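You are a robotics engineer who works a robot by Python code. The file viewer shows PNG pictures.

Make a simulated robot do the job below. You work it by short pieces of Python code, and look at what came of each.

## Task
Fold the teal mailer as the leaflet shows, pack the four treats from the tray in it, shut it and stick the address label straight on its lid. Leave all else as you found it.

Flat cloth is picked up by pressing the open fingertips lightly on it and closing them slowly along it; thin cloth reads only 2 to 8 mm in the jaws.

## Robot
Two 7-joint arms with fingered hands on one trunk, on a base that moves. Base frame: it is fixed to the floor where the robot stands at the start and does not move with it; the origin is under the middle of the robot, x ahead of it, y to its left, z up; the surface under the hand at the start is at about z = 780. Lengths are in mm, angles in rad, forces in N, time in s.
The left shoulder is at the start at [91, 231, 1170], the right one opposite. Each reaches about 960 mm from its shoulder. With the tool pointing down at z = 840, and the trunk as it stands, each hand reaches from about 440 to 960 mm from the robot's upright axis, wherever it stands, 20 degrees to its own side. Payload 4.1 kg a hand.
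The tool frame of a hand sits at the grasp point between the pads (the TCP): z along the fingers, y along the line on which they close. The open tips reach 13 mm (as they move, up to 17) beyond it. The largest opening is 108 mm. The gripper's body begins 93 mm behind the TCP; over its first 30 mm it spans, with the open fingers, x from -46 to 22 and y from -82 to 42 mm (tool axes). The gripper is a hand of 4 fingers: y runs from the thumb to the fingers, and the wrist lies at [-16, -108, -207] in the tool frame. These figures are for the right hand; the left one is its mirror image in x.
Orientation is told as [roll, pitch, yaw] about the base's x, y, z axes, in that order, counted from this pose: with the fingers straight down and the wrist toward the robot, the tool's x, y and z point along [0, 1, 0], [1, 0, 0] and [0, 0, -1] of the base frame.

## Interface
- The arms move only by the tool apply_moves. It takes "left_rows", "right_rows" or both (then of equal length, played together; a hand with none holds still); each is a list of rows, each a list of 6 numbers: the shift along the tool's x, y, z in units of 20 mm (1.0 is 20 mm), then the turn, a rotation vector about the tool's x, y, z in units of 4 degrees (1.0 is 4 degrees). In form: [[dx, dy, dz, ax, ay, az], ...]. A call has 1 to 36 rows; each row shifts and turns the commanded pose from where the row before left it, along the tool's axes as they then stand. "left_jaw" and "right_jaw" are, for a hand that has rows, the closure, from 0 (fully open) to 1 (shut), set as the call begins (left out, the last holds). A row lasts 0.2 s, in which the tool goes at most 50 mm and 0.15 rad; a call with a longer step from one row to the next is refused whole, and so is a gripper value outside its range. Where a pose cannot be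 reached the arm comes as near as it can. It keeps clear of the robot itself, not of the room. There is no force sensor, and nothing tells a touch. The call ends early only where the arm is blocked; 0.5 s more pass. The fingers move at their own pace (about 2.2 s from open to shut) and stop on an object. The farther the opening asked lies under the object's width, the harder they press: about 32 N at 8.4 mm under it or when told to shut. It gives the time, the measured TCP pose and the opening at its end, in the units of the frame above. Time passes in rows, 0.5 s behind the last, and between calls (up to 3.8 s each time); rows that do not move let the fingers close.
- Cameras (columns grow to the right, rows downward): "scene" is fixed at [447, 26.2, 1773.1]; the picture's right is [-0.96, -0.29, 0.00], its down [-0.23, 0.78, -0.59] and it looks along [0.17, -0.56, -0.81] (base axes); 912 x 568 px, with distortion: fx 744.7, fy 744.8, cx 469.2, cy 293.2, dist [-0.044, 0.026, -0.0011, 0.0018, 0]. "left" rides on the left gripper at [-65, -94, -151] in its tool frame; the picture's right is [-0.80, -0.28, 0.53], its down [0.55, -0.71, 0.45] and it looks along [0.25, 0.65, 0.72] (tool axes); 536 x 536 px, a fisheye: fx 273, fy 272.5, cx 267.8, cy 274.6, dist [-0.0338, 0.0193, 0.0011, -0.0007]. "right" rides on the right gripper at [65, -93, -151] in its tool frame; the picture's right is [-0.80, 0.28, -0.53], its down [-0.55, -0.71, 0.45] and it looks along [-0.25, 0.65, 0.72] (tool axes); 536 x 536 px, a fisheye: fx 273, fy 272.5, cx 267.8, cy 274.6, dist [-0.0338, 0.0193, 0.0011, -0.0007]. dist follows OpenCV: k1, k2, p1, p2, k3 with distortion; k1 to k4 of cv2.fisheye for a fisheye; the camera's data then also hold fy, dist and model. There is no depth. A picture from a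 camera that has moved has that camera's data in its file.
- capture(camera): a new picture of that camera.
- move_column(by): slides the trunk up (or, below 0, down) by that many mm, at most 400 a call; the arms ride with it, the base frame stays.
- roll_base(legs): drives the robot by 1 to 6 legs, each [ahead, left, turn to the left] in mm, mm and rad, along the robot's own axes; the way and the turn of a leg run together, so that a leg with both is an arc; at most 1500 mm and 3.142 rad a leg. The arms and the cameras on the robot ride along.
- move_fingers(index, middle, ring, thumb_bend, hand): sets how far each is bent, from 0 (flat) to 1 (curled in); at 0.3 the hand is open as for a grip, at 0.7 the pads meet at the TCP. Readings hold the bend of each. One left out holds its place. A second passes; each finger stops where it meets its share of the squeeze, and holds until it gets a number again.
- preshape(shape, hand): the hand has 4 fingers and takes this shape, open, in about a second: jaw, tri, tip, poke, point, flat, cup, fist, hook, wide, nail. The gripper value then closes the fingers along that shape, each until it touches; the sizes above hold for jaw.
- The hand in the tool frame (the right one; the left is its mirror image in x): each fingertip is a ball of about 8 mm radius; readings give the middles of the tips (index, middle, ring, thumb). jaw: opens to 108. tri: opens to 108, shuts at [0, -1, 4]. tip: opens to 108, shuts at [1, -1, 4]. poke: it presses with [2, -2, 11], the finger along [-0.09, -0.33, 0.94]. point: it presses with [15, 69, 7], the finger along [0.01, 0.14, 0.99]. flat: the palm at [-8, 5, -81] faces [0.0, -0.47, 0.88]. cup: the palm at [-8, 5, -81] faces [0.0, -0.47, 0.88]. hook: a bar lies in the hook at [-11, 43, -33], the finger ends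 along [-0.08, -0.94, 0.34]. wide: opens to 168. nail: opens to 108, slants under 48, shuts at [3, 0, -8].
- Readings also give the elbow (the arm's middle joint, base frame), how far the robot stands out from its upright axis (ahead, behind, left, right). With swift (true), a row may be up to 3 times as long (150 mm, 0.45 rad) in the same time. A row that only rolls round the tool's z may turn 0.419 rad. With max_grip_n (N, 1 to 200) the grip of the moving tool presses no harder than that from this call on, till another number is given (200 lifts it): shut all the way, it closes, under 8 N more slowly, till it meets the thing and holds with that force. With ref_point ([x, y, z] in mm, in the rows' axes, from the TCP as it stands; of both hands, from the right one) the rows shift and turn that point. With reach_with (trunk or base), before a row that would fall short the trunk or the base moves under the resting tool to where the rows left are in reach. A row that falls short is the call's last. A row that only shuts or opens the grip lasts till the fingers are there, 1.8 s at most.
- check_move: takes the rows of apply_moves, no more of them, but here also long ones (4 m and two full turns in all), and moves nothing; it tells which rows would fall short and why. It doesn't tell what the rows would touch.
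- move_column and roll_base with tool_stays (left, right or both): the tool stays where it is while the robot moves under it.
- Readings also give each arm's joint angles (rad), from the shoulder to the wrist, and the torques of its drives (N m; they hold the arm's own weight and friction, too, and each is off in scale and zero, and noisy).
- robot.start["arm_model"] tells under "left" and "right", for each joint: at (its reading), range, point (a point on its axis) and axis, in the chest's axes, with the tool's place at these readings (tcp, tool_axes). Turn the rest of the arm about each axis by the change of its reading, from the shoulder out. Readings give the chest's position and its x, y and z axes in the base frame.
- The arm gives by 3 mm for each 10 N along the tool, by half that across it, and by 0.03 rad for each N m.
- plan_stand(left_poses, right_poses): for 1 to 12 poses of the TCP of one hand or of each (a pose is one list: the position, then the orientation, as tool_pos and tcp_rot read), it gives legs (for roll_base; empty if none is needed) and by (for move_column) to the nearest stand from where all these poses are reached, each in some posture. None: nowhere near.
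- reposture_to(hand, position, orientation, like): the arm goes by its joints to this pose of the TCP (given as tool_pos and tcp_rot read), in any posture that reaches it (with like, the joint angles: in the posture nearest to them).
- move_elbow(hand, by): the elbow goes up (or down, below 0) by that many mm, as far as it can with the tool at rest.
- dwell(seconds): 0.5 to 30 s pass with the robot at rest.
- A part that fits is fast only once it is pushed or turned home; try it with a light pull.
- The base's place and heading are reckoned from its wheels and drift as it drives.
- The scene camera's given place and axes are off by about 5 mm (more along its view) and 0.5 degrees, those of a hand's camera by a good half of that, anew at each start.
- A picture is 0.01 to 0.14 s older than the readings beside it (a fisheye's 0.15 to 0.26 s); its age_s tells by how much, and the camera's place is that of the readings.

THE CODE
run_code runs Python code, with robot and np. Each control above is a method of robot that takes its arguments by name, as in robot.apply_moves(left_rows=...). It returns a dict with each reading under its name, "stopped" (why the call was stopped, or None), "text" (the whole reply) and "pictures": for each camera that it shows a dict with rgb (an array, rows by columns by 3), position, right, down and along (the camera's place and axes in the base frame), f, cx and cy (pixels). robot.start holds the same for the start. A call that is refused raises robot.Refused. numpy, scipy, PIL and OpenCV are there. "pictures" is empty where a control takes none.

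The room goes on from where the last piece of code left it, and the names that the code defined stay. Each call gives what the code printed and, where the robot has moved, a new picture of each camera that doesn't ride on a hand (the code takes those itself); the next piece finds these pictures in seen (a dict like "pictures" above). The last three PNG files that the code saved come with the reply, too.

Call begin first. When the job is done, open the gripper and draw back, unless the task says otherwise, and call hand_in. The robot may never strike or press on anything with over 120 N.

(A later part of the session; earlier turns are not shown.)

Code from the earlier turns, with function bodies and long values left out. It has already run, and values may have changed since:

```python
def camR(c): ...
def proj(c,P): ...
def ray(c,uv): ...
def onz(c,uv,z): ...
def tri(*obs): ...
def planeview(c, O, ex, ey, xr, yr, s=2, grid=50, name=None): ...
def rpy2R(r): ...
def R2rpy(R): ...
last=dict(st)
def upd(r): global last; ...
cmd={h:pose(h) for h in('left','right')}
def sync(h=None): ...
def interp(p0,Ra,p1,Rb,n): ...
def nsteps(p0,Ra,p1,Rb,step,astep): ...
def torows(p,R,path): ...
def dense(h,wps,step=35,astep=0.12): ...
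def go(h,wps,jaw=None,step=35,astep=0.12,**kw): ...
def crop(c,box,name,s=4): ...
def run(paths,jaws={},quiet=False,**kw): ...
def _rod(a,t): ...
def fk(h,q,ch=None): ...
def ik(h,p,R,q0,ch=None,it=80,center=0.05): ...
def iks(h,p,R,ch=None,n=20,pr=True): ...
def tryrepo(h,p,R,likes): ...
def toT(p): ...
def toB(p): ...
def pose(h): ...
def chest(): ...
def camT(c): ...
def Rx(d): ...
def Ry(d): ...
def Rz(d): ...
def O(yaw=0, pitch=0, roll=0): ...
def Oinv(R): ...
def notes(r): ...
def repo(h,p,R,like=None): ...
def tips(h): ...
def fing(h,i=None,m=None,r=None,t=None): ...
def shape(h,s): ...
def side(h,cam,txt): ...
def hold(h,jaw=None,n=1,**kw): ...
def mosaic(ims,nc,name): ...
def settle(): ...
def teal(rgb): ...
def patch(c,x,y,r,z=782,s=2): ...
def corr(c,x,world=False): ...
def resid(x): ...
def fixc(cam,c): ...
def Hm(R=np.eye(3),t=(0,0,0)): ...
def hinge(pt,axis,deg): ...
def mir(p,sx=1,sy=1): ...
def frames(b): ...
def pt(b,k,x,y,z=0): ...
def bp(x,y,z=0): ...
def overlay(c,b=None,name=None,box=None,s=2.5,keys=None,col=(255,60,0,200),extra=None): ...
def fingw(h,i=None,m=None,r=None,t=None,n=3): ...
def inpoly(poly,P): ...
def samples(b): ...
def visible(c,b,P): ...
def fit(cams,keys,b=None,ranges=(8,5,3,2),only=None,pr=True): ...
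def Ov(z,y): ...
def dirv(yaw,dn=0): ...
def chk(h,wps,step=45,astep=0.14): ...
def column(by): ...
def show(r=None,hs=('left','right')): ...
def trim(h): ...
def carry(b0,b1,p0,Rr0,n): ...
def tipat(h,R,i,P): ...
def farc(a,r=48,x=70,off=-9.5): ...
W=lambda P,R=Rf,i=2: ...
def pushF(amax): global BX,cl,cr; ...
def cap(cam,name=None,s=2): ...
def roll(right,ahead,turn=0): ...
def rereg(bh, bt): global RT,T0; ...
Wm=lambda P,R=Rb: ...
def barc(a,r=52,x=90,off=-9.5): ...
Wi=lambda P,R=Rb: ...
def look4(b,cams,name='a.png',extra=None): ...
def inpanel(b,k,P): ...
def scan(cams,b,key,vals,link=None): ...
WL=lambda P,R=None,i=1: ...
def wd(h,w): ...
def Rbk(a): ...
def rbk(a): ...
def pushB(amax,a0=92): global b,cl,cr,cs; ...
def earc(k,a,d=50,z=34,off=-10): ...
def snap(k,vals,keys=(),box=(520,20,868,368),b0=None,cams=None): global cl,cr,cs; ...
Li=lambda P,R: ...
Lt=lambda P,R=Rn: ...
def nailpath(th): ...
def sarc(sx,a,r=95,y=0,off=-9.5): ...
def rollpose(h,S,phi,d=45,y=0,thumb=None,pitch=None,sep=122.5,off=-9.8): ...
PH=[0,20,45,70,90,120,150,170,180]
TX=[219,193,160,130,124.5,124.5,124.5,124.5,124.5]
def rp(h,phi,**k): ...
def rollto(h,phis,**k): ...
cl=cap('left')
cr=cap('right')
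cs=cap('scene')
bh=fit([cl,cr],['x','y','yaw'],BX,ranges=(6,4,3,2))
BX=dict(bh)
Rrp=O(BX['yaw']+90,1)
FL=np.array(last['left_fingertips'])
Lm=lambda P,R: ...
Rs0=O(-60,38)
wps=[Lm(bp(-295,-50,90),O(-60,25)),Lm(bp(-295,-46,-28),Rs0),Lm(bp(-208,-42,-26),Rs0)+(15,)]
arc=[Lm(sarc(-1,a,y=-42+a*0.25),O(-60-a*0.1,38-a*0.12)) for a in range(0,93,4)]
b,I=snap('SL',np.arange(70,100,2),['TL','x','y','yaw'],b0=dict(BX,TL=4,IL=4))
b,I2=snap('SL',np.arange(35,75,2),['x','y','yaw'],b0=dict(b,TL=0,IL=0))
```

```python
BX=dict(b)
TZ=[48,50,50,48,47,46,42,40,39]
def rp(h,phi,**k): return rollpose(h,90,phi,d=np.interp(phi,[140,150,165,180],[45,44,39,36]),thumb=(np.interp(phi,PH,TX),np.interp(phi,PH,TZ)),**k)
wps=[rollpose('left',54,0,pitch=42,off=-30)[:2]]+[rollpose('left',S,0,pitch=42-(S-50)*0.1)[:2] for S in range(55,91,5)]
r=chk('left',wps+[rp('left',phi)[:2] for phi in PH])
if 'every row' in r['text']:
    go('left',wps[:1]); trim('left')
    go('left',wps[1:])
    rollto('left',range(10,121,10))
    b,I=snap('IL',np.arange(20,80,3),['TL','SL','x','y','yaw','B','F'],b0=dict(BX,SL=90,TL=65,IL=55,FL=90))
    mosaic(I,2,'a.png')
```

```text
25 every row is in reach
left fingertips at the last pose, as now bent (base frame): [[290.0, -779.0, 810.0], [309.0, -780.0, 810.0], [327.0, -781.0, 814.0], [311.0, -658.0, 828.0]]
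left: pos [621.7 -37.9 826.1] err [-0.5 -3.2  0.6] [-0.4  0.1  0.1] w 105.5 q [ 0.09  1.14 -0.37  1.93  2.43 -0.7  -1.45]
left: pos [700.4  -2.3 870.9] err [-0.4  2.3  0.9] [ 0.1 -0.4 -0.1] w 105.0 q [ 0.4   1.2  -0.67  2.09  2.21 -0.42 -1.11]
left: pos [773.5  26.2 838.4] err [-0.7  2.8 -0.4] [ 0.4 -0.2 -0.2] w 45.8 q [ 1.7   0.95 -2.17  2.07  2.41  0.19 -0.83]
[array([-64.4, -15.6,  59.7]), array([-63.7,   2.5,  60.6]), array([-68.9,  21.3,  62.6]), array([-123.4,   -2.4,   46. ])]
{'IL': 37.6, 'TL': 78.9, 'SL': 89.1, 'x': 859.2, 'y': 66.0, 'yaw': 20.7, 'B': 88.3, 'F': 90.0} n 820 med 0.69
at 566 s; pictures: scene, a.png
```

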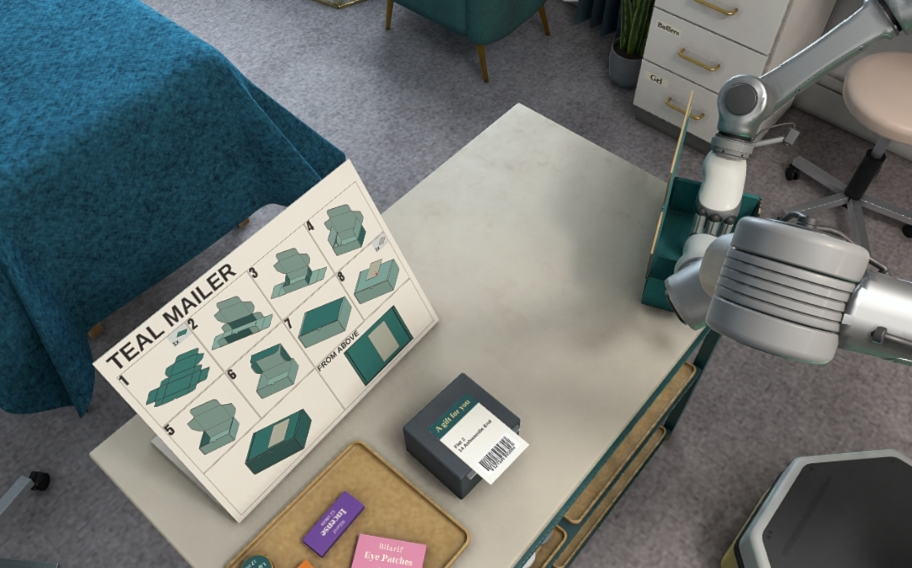

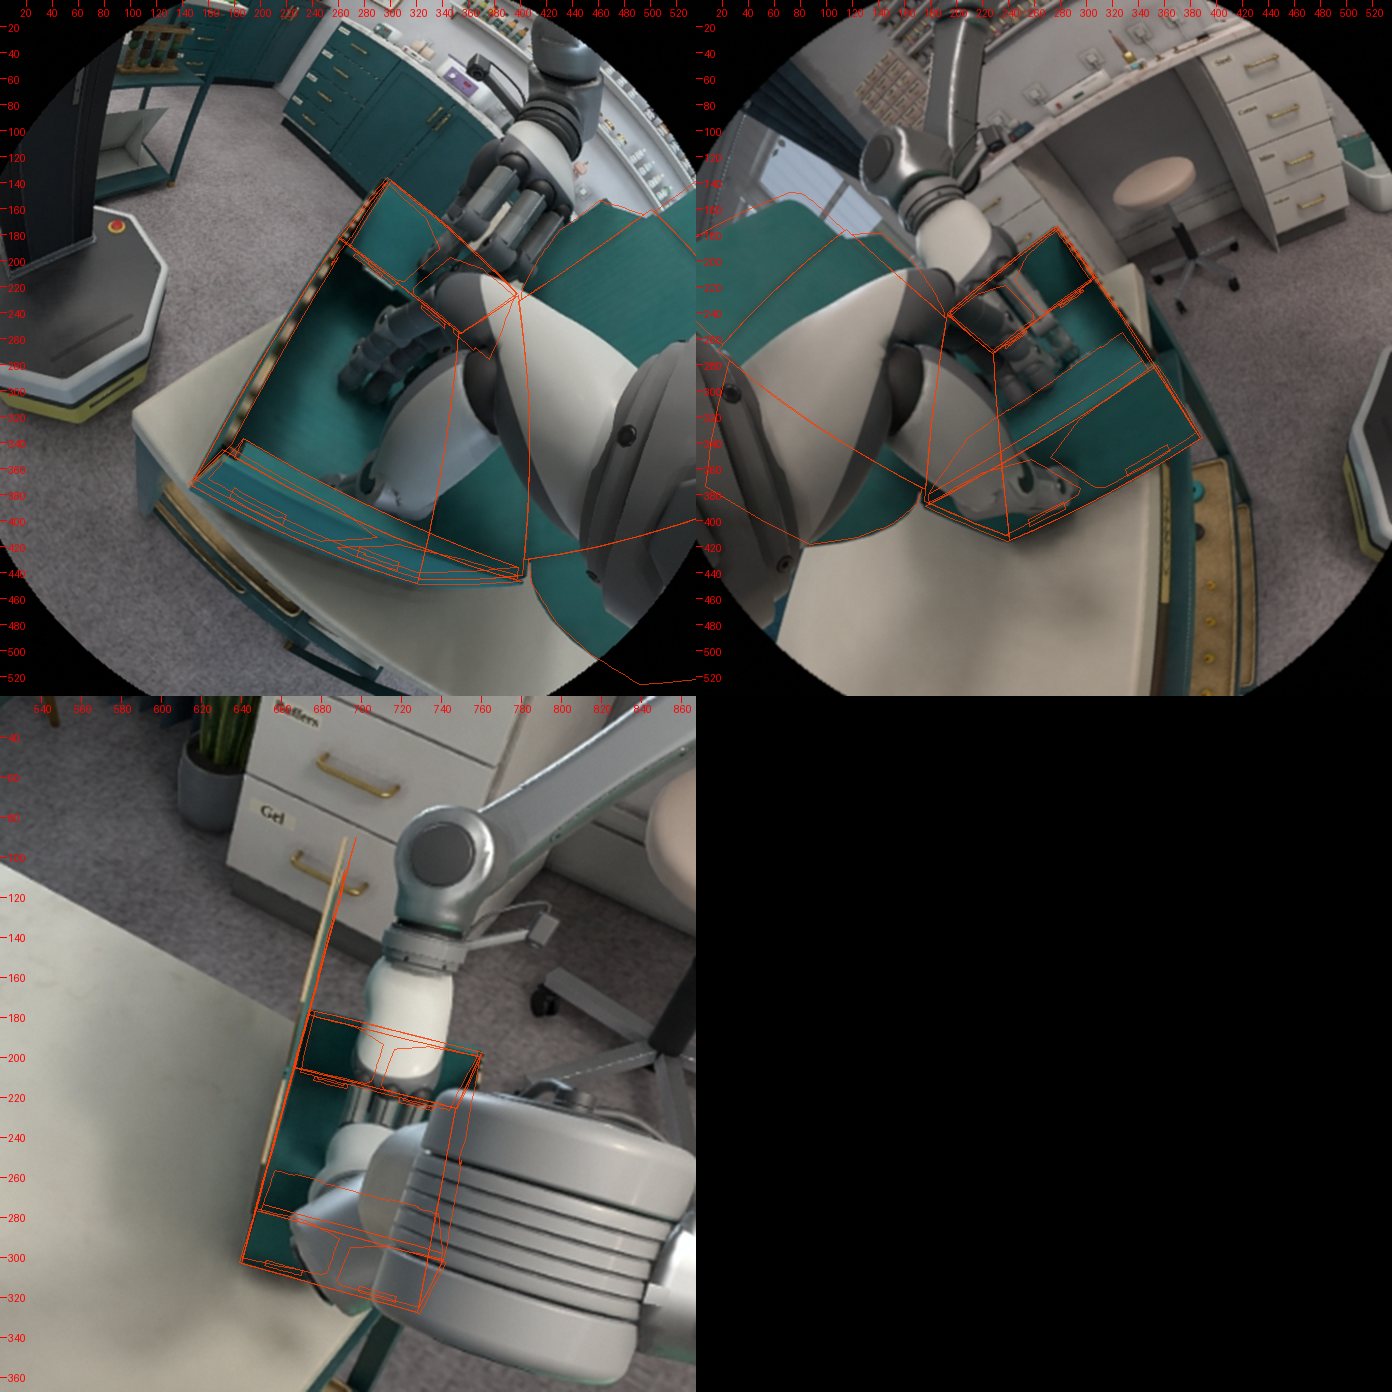

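```python
rollto('left',[130,140,148,156,163,170,175,180])
hold('left',1.0,1,max_grip_n=30); hold('left',None,3); print(last['left_grip_width'],[inpanel(BX,'base',t).round(1) for t in tips('left')]); show(None,['left'])
settle(); cl=cap('left'); cr=cap('right')
b=dict(BX,SL=90,TL=90,IL=90,BL=90,FL=90)
mosaic([overlay(cr,b,None,(220,110,420,310),3.4,keys=['s1L','s2L']),overlay(cl,b,None,(140,220,420,500),2.43,keys=[])],2,'a.png')
```

```text
left: pos [763.1  23.3 825.9] err [3.2 5.3 3.2] [ 0.5 -0.4  0.1] w 18.1 q [ 1.98  0.6  -2.46  1.99  2.66  0.12 -0.72]
[array([-90.5, -13.9,  39.3]), array([-88.6,   4.6,  37.5]), array([-90.3,  23.6,  43.3]), array([-120.4,   -5. ,   44.2])]
18.0 [array([-91.3, -13.7,  38.8]), array([-89.4,   4.9,  38.2]), array([-90.6,  23.6,  43.4]), array([-120.7,   -5. ,   44.2])]
left: pos [762.8  23.2 826. ] err [2.9 5.2 3.3] [ 0.6 -0.5  0.1] w 18.0 q [ 1.98  0.6  -2.46  1.99  2.66  0.12 -0.72]
at 575 s; pictures: scene, a.png
```

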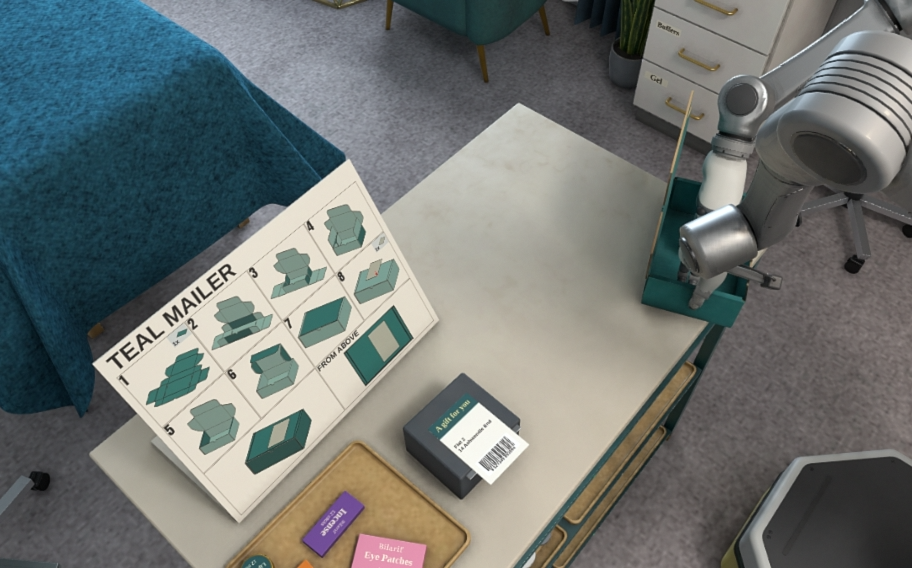

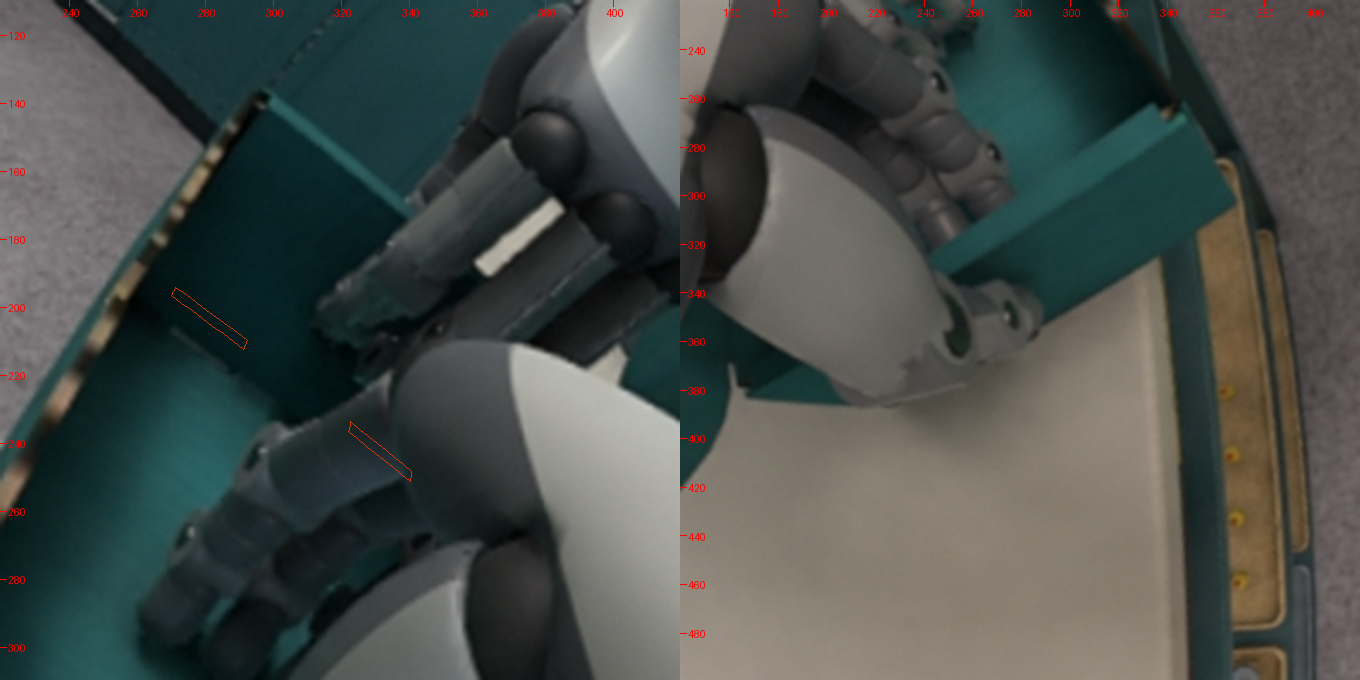

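```python
for dz in(3,2,2,2):
    go('left',[(cmd['left'][0]+[0,0,dz],None)],step=2); hold('left',None,2); print(last['left_grip_width'],[inpanel(BX,'base',t).round(1) for t in tips('left')],last['left_joint torques'])
    if inpanel(BX,'base',tips('left')[1])[0]<-97: break
settle(); cl=cap('left'); cr=cap('right')
mosaic([overlay(cr,b,None,(220,110,420,310),3.4,keys=['s1L','s2L']),overlay(cl,b,None,(140,220,420,500),2.43,keys=[])],2,'a.png')
```

```text
left: pos [762.3  22.3 825. ] err [ 2.4  4.3 -0.7] [ 0.4 -0.4  0.1] w 17.0 q [ 1.99  0.6  -2.46  1.99  2.66  0.12 -0.72]
10.3 [array([-97.8, -15.8,  37.7]), array([-98.4,   2.3,  38. ]), array([-98. ,  20. ,  42.6]), array([-118.6,   -8. ,   43.2])] [22.68, 5.73, 6.21, -2.34, -0.53, 0.42, -0.03]
at 577 s; pictures: scene, a.png
```

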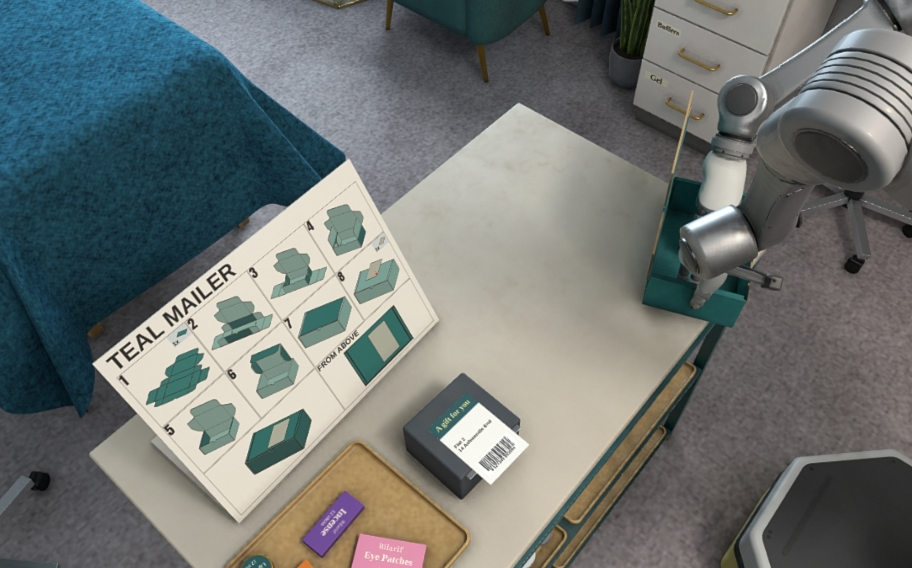

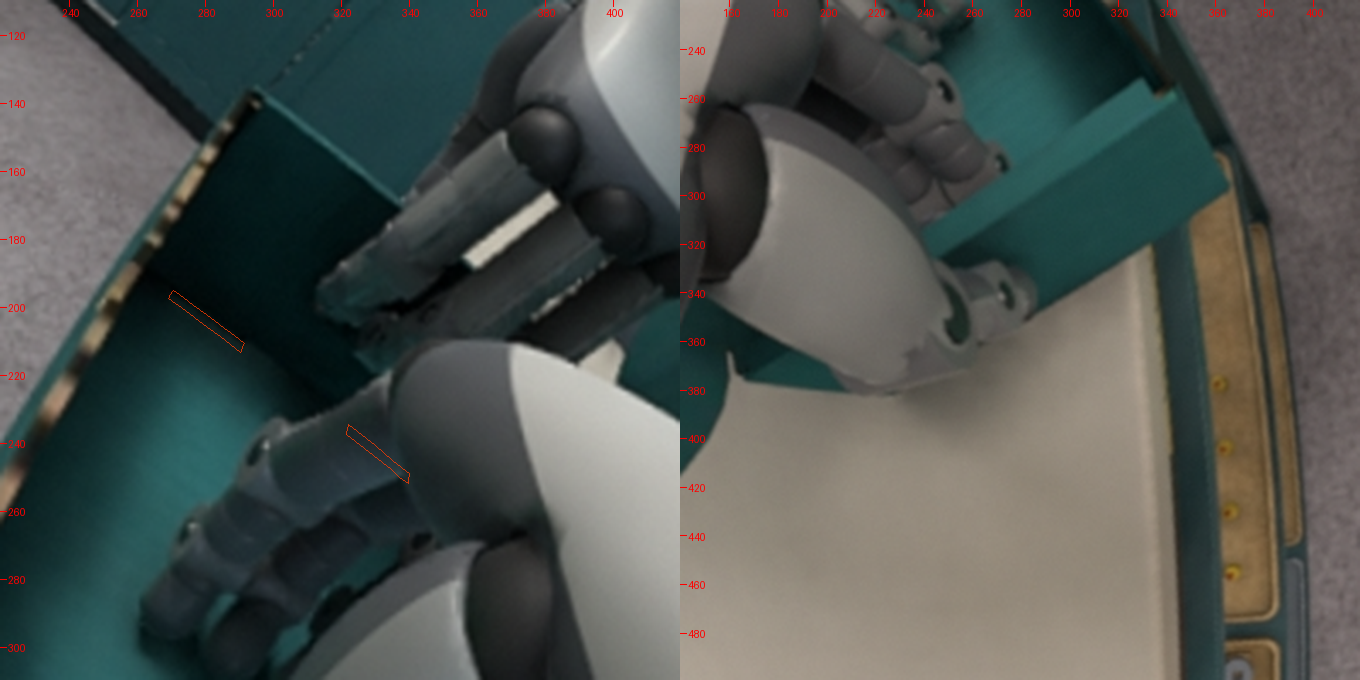

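```python
go('left',[(cmd['left'][0]-[0,0,2],None)],step=2,quiet=True)
hold('left',0.85,1); hold('left',0.6,1); hold('left',None,2)
go('left',[(cmd['left'][0]+[0,0,70],None,15),(bp(-250,0,140),O(-69,12))])
shape('left','flat'); settle(); fingw('left',0,1,1,None,n=4); settle(); FL=np.array(last['left_fingertips']); print(FL)
BX.update(SL=90,TL=90,IL=90,BL=90,FL=90)
b,I=snap('SL',np.arange(80,100,2),['x','y','yaw','B','F','LID'])
I[0]=overlay(cr,b,None,(220,110,420,310),3.48,keys=[])
mosaic(I,2,'a.png')
```

```text
left: pos [626.7 -20.9 920.3] err [ 0.4  2.5 -1.7] [ 0.1 -0.  -0.2] w 41.5 q [ 1.69  1.5  -2.02  2.23  2.33 -0.25 -0.9 ]
[0.0, 0.96, 0.97, 0.31] [[-12.5, 104.4, -25.2], [10.6, -14.2, -55.0], [25.5, -16.4, -60.9], [-13.9, 54.1, -30.2]]
[[-12.5 104.4 -25.2]
 [ 11.2  -6.9 -62.1]
 [ 26.8 -10.8 -67.8]
 [-13.9  54.1 -30.2]]
{'SL': 91.4, 'x': 861.6, 'y': 64.5, 'yaw': 21.6, 'B': 87.1, 'F': 90.3, 'LID': 0.7} n 1017 med 0.45
at 591 s; pictures: scene, a.png
```

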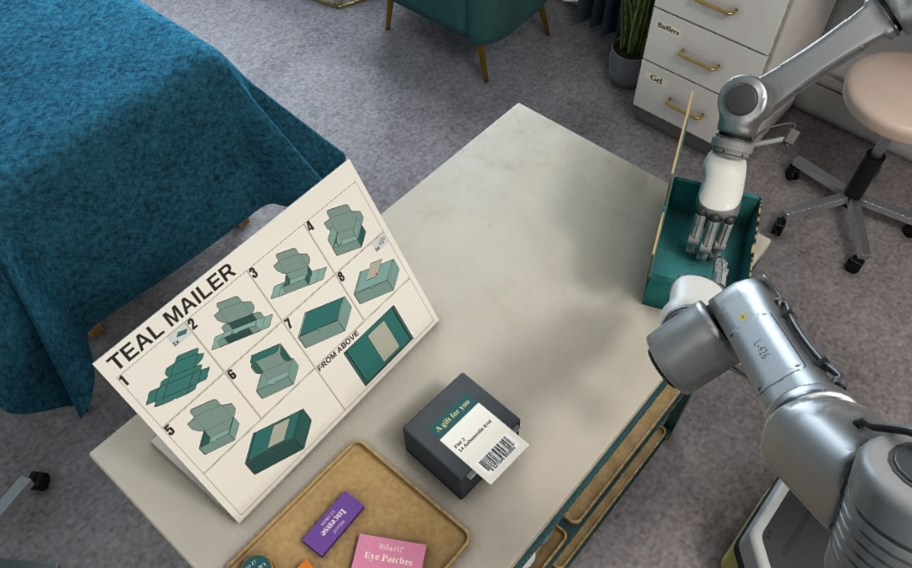

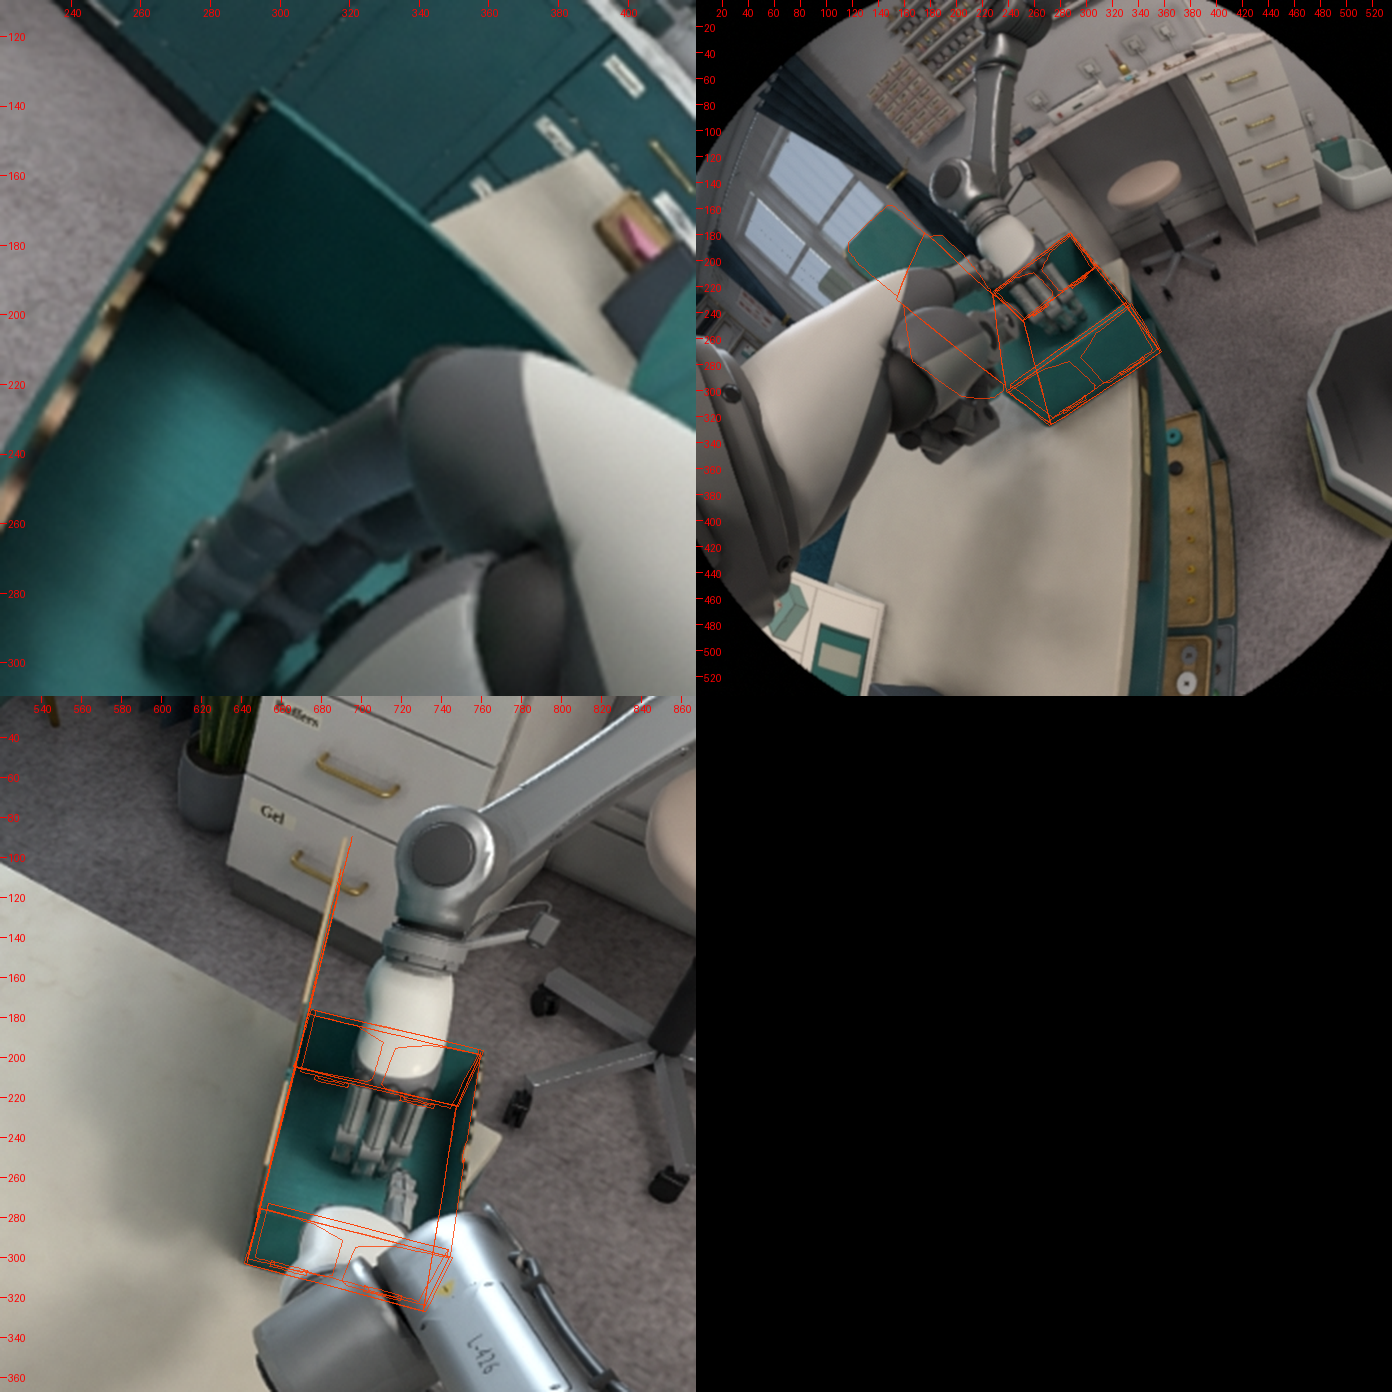

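```python
BX=dict(b,SL=90)
def darc(k,a,w=45,s=66,off=-10,b=None):
    sx=1 if k=='DR' else -1
    return pt(dict(b or BX,**{k:a}),k,sx*(102.5+w),142.7+s,off)
Rd=O(BX['yaw']-92,18)
wps=[Li(bp(-195,0,140),Rd),Li(bp(-195,96,138),Rd),Li(darc('DL',0,off=-20),Rd)+(15,)]
r=chk('left',wps+[Li(darc('DL',a),Rd) for a in range(0,130,20)])
if 'every row' in r['text']:
    go('left',wps); trim('left')
    go('left',[Li(darc('DL',a),Rd) for a in range(0,51,7)])
    b,I=snap('LID',np.arange(-10,30,2),['DL'],b0=dict(BX,DL=30)); b=scan([cs,cl,cr],b,'DL',np.arange(10,60,3)); b=fit([cs,cl,cr],['DL','LID','B'],b,ranges=(4,3,2))
    I=[overlay(cl,b,None,None,1.3),overlay(cs,b,None,(520,20,868,368),2)]
    go('left',[Li(darc('DL',a,w=44),Rd) for a in range(56,92,7)])
    b,I2=snap('LID',np.arange(-20,20,2),['DL'],b0=dict(BX,DL=88)); b=scan([cs,cl,cr],b,'DL',np.arange(60,110,3)); b=fit([cs,cl,cr],['DL','LID','B'],b,ranges=(4,3,2))
    mosaic(I+[overlay(cl,b,None,None,1.3),overlay(cs,b,None,(520,20,868,368),2)],2,'a.png')
```

```text
16 every row is in reach
left fingertips at the last pose, as now bent (base frame): [[342.0, -744.0, 922.0], [374.0, -628.0, 921.0], [390.0, -625.0, 927.0], [344.0, -695.0, 910.0]]
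left: pos [597.6  85.  862.9] err [-0.8  3.3  0.3] [ 0.2 -0.1 -0.1] w 35.4 q [ 1.06  1.32 -1.31  1.74  2.46 -0.59 -1.2 ]
left: pos [622.9  40.  864.4] err [-0.2 -0.6  0. ] [ 0.1 -0.1  0.4] w 37.9 q [ 1.08  1.39 -1.38  1.95  2.37 -0.44 -1.09]
{'LID': 10.3, 'DL': 31.6} n 749 med 0.75
{'DL': 31.5, 'LID': 9.9, 'B': 87.3} n 764 med 0.77
left: pos [655.2  35.1 864.4] err [-0.  -0.2 -0.6] [ 0.1 -0.3  0.1] w 42.9 q [ 1.22  1.36 -1.52  2.02  2.33 -0.33 -1.  ]
{'LID': 4.1, 'DL': 95.5} n 509 med 1.0
{'DL': 60.0, 'LID': 4.0, 'B': 87.1} n 568 med 1.0
at 600 s; pictures: scene, a.png
```

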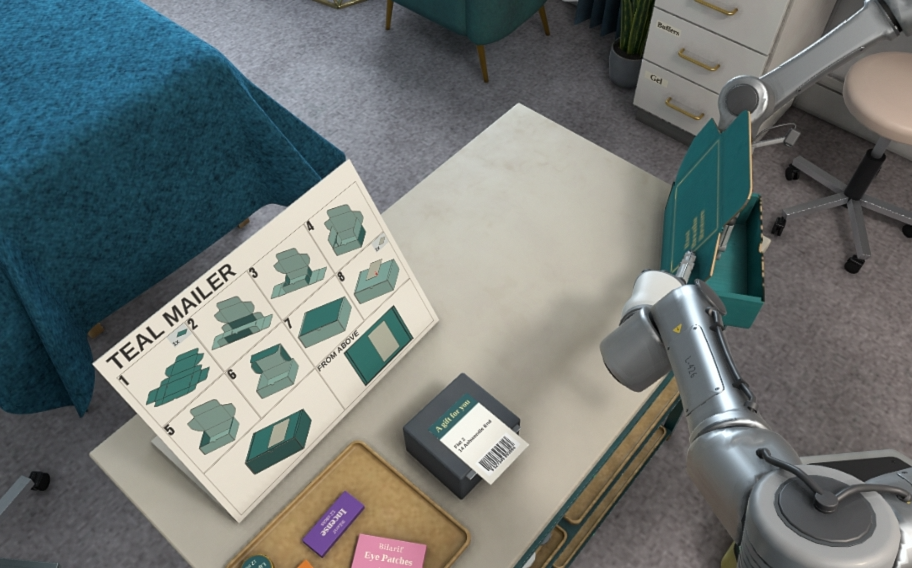

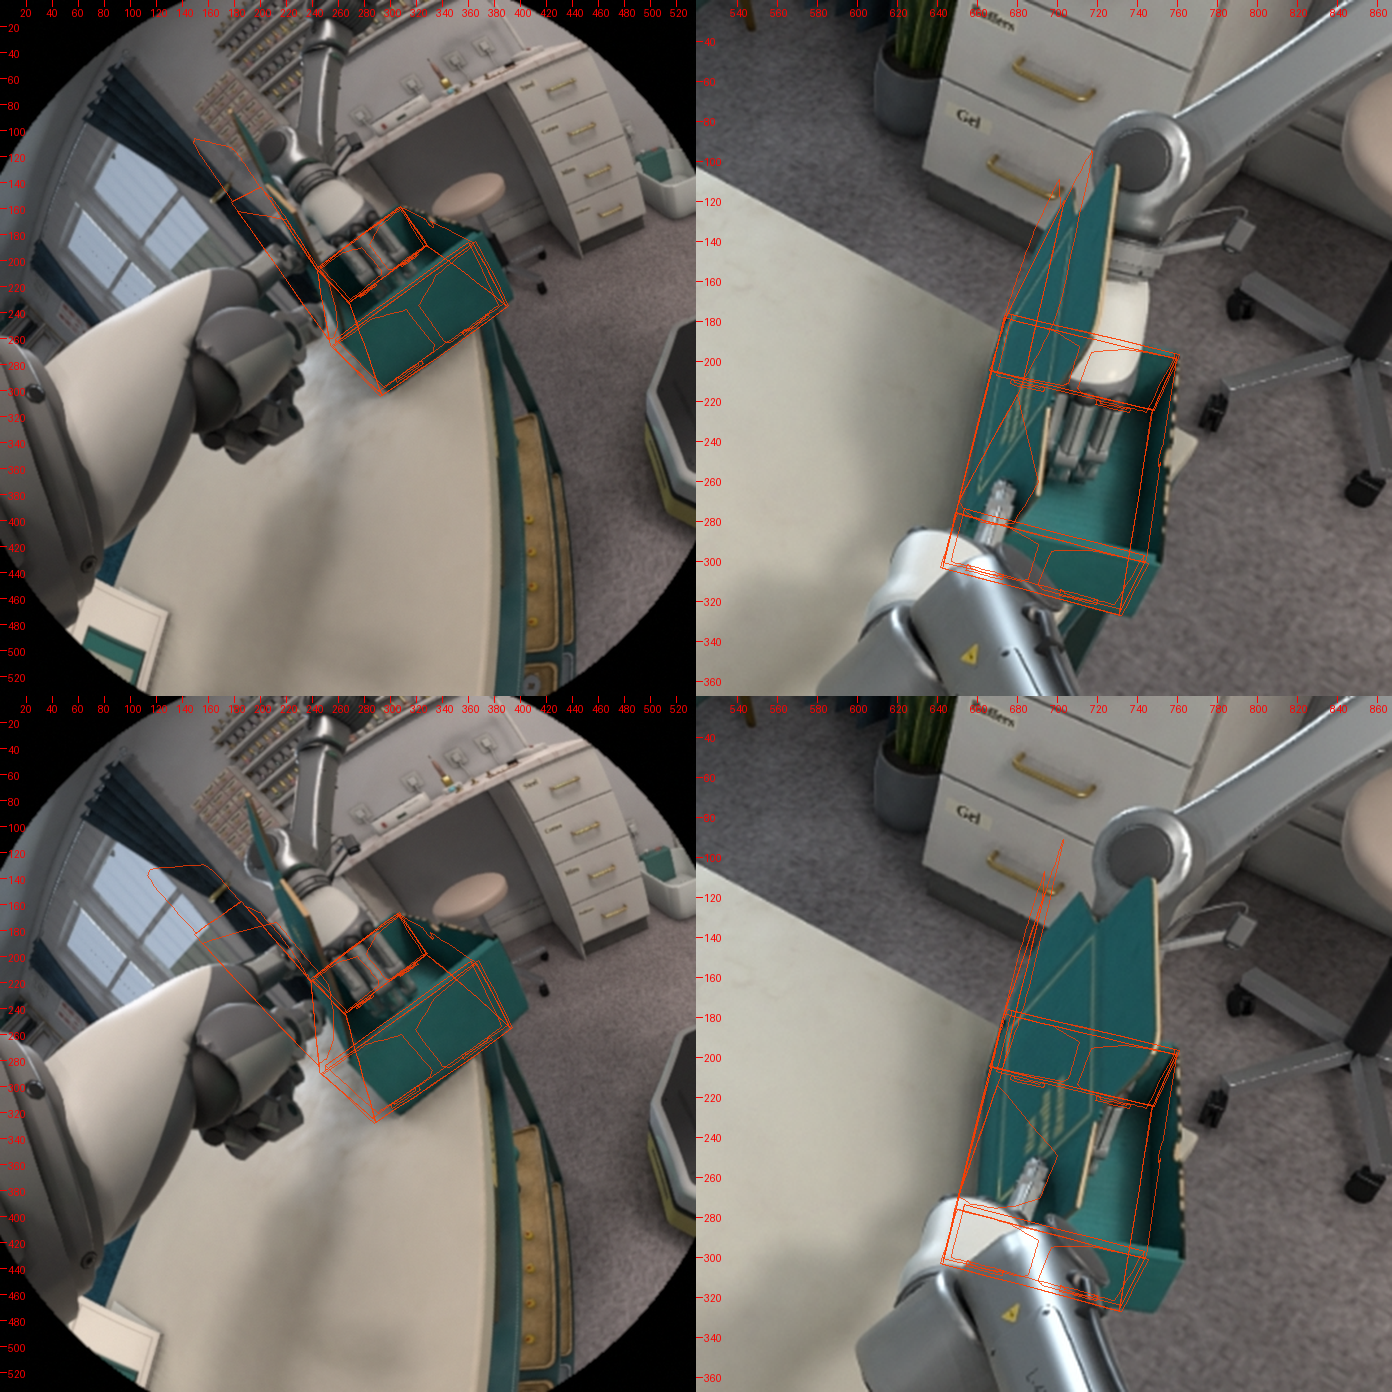

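```python
C=[cs,cl,cr]
b=dict(BX,yaw=28,x=866,y=56,LID=14,DL=15)
b=fit(C,['x','y','yaw'],b,ranges=(12,8,5,3),only=['base','F','SL','SR','TL','TR','IL','IR','B'])
b=scan(C,b,'LID',np.arange(0,35,1.5)); b=scan(C,b,'DL',np.arange(0,70,3)); b=scan(C,b,'DR',np.arange(-30,30,3))
b=fit(C,['x','y','yaw','LID','DL','DR','B'],b,ranges=(6,4,3))
look4(b,C,extra=tips('left'))
print([inpanel(b,'LID',t).round(1) for t in tips('left')]); print([inpanel(b,'base',t).round(1) for t in tips('right')], last['right_joint torques'],last['left_joint torques']); show()
```

```text
{'x': 863.0, 'y': 53.4, 'yaw': 28.6} n 763 med 0.51
{'x': 863.0, 'y': 53.3, 'yaw': 28.7, 'LID': 20.3, 'DL': 2.0, 'DR': 0.7, 'B': 88.9} n 1388 med 0.75
[array([-103.5,  216.3,   -4. ]), array([-214.4,  198.6,  -49. ]), array([-216.5,  197.8,  -65.7]), array([-151. ,  199.6,  -12.3])]
[array([ 12.3, -10.2,   9.9]), array([14.3,  7.2,  8.9]), array([16.4, 25.3, 13.9]), array([81.3, -9.5, 11.6])] [18.04, 6.25, 2.15, -2.64, -0.48, -1.24, -0.33] [14.63, 8.83, 7.86, 1.47, -0.41, -0.88, -0.39]
left: pos [655.1  37.  865.8] err [-0.1  1.8  0.8] [ 0.2 -0.3  0.5] w 36.7 q [ 1.22  1.36 -1.52  2.02  2.34 -0.33 -1.  ]
right: pos [907.9  69.6 796.5] err [ 0.5 -1.5  7.5] [ 0.2 -0.6 -0.1] w 53.4 q [ 1.52  0.64 -2.1   1.32 -0.27  0.73  1.31]
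at 600 s; pictures: a.png
```

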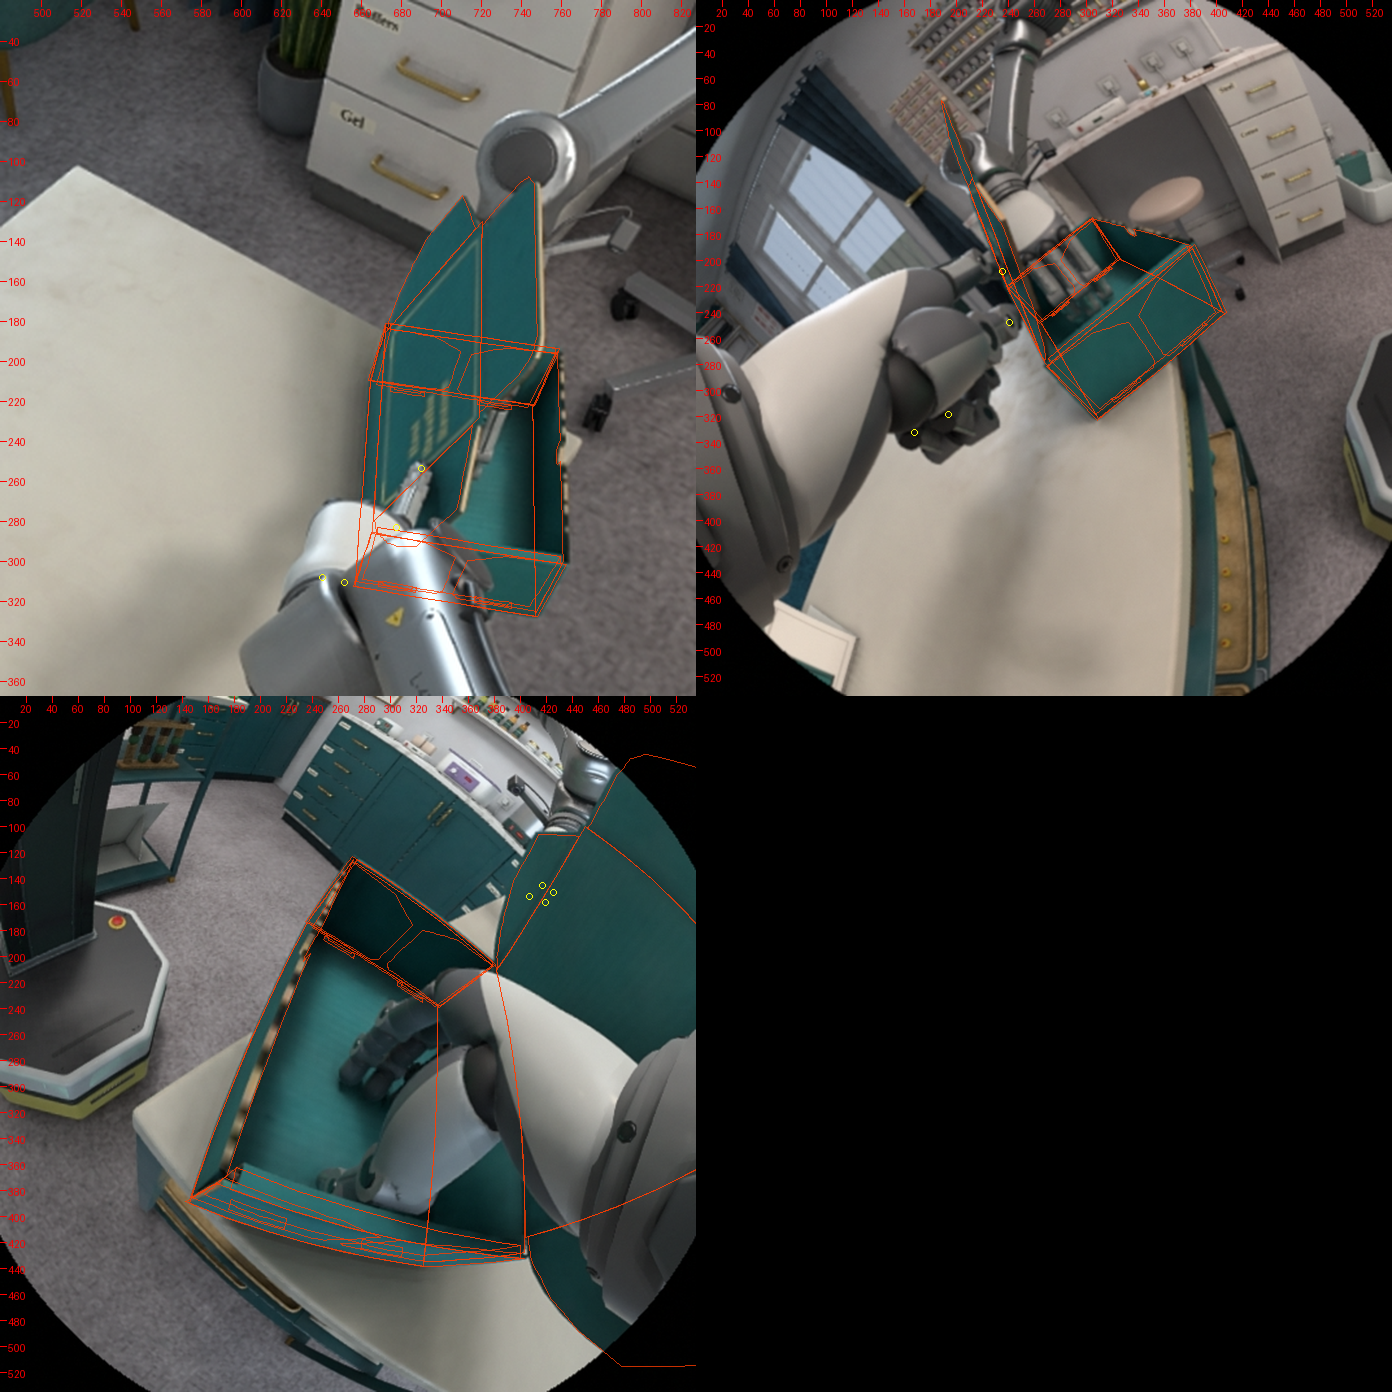

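```python
BX=dict(b,LID=0.7,DL=0,DR=0,B=87.2)
go('left',[Li(bp(-112,75,140),Rd)+(8,),Li(bp(-130,100,138),Rd)+(10,),Li(bp(-200,100,138),Rd)+(20,),Li([560,40,980],O(-65,15))])
go('right',[(cmd['right'][0]+[0,0,25],None,10)],quiet=True)
b,I=snap('LID',np.arange(-10,20,1.5),['x','y','yaw','DL','B'])
BX=dict(b)
Rh=O(BX['yaw']+90,0)
go('right',[(bp(45,-14,105),O(BX['yaw']+86,0)),(bp(110.3,-9,105),Rh)],jaw=0.6); trim('right')
go('right',[(bp(110.3,-9,42),Rh)],step=15)
hold('right',1.0,1,max_grip_n=25); hold('right',None,2); print(last['right_grip_width'])
p0,Rr0=cmd['right']; b1=dict(BX,x=810,y=125,yaw=8); b2=dict(BX,x=735,y=125,yaw=-2)
path=carry(BX,b1,p0+[0,0,1],Rr0,16); path+=carry(b1,b2,*path[-1],10)
go('left',[([440,-60,980],O(-50,15))],quiet=True)
r=robot.check_move(right_rows=torows(*cmd['right'],path)); print(r['text'])
if 'every row' in r['text']:
    run({'right':path})
    b,I=snap('yaw',np.arange(-8,12,1.),['x','y'],b0=b2); b=fit([cs,cl,cr],['x','y','yaw','B','LID'],b,ranges=(12,8,5,3))
    look4(b,[cl,cr,cs])
```

```text
left: pos [469.1  11.  929. ] err [-0.1 -0.5  0.4] [-0.  -0.   0.1] w 35.1 q [ 0.96  1.67 -1.18  1.85  2.58 -0.74 -1.26]
{'LID': 10.6, 'x': 864.8, 'y': 53.7, 'yaw': 28.7, 'DL': 5.9, 'B': 85.4} n 1364 med 0.75
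right: pos [967.5  97.4 887.4] err [ 1.7 -1.4  0.4] [-0.2  0.5 -0. ] w 41.0 q [ 1.61  0.75 -2.09  1.25 -0.3   1.01  1.21]
right: pos [966.7  99.2 822.3] err [ 0.9  0.4 -1.7] [ 0.3 -0.3  0.1] w 41.0 q [ 1.51  0.68 -2.09  1.17 -0.31  0.97  1.16]
3.3
every row is in reach
right fingertips at the last pose, as now bent (base frame): [[346.0, -823.0, 819.0], [366.0, -832.0, 819.0], [383.0, -838.0, 823.0], [348.0, -845.0, 820.0]]
right: pos [844.9 111.3 821.9] err [-0.  -0.8 -3.1] [ 0.2 -0.5  0.2] w 2.5 q [ 1.58  0.55 -2.12  1.3  -0.22  0.46  1.67]
{'yaw': -2.9, 'x': 735.8, 'y': 128.6} n 594 med 0.8
{'x': 739.3, 'y': 138.1, 'yaw': -8.4, 'B': 89.5, 'LID': 4.5} n 1242 med 0.54
at 618 s; pictures: scene, a.png
```

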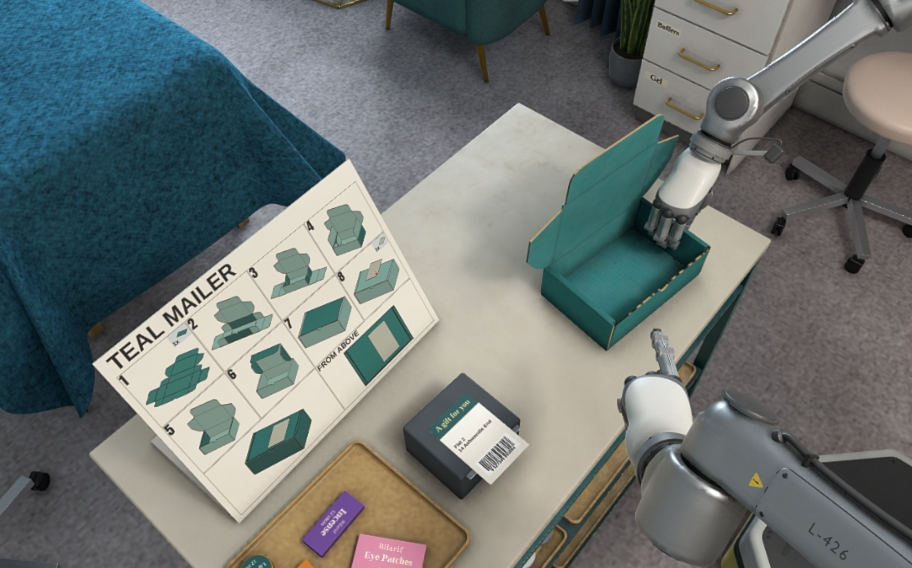

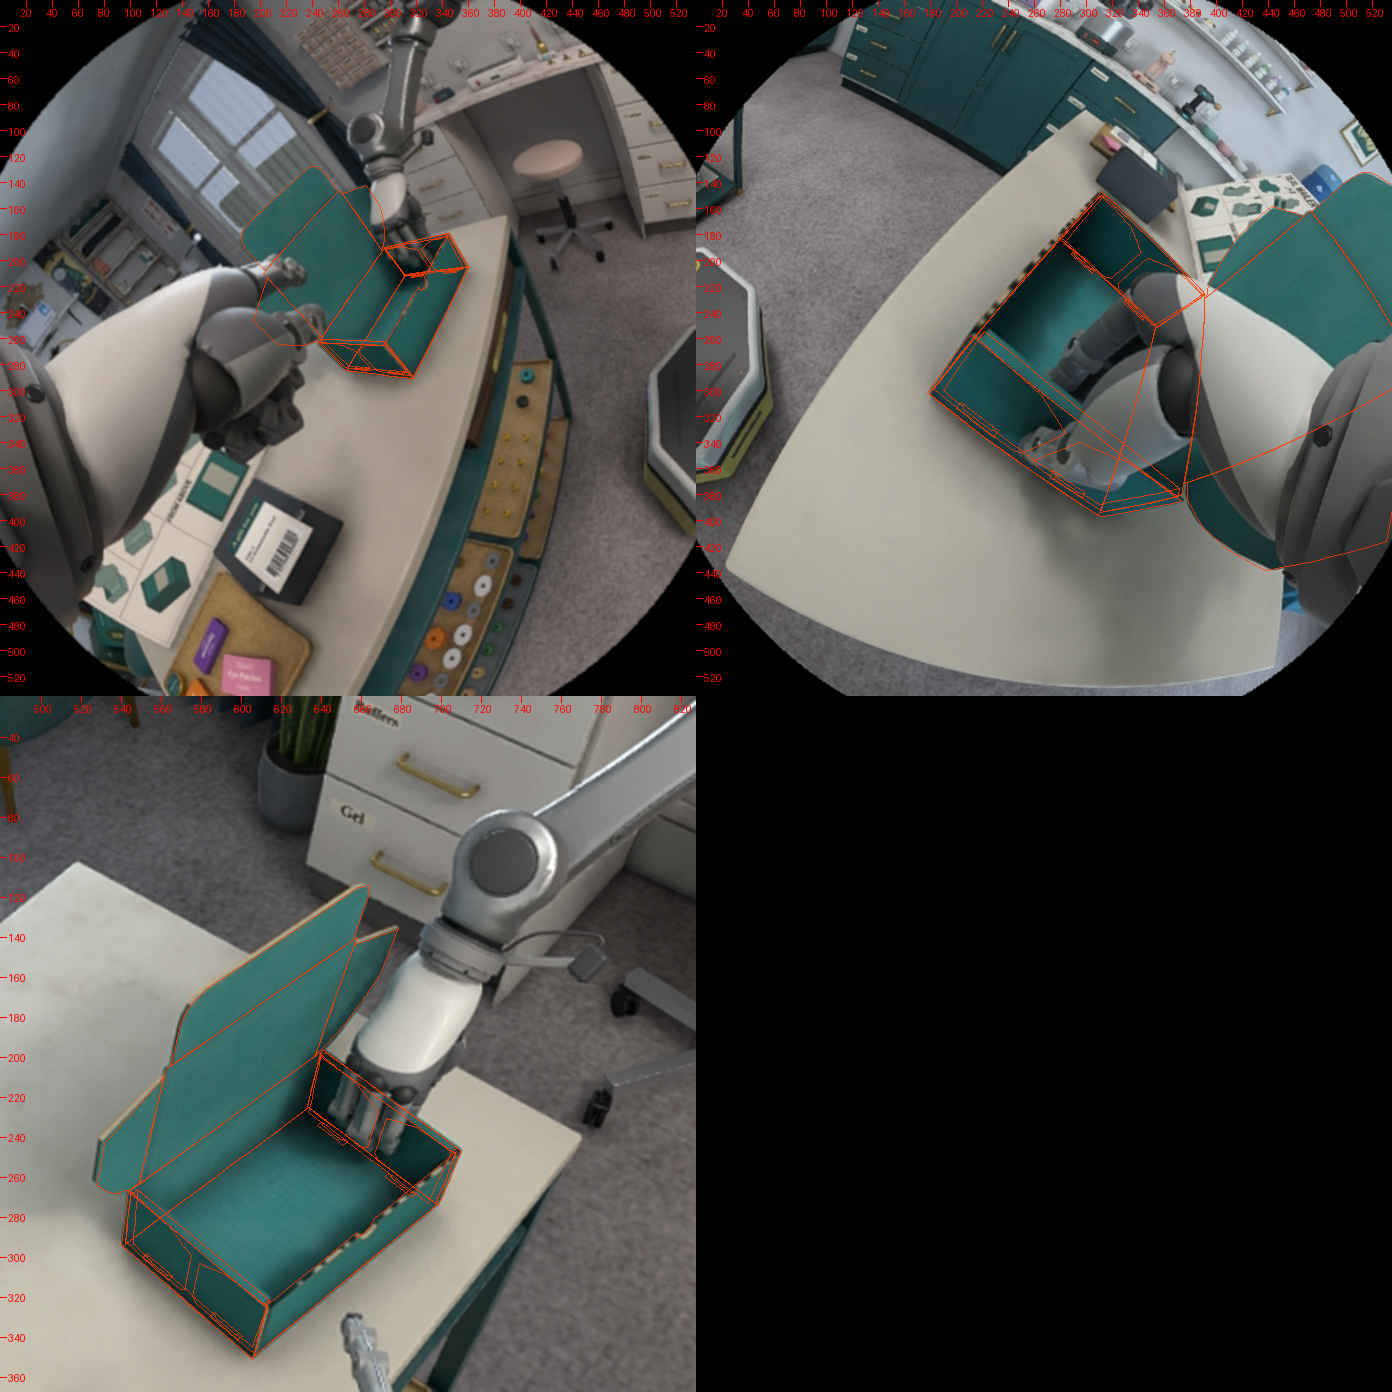

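```python
p0,Rr0=cmd['right']; b1=dict(b,x=735,y=128,yaw=1)
run({'right':carry(b,b1,p0,Rr0,8)})
hold('right',0.85,1); hold('right',0.6,1); hold('right',None,1)
go('right',[(cmd['right'][0]+[0,0,75],None,15),([1000,40,960],O(75,15))])
b,I=snap('yaw',np.arange(-8,12,1.),['x','y'],b0=b1); BX=fit([cs,cl,cr],['x','y','yaw','B','LID','DL'],b,ranges=(8,5,3))
go('left',[([560,-60,980],O(-50,15))],quiet=True)
roll(-140,30)
cl=cap('left');cr=cap('right');cs=cap('scene')
bh=fit([cl,cr],['x','y','yaw'],BX,ranges=(6,4,3,2)); bs=fit([cs],['x','y','yaw'],BX,ranges=(6,4,3,2))
look4(bh,[cl,cr,cs])
```

```text
right: pos [843.7 121.1 823. ] err [ 0.2  1.4 -2. ] [ 0.2 -0.6 -0. ] w 3.2 q [ 1.56  0.5  -2.09  1.16 -0.22  0.65  1.54]
right: pos [1000.6   38.1  959.9] err [ 0.6 -1.9 -0.1] [ 0.3 -0.4  0.2] w 41.2 q [ 1.55  1.25 -1.95  1.93 -0.24  0.31  1.61]
{'yaw': -2.8, 'x': 735.5, 'y': 135.8} n 1207 med 0.43
{'x': 735.4, 'y': 136.2, 'yaw': -2.4, 'B': 91.1, 'LID': 2.4, 'DL': 1.6} n 1336 med 0.46
[] None [ 739.7 -495.5 1181.1]
{'x': 736.5, 'y': 135.1, 'yaw': -2.6} n 824 med 0.5
{'x': 735.9, 'y': 136.1, 'yaw': -2.4} n 441 med 0.28
at 631 s; pictures: scene, a.png
```

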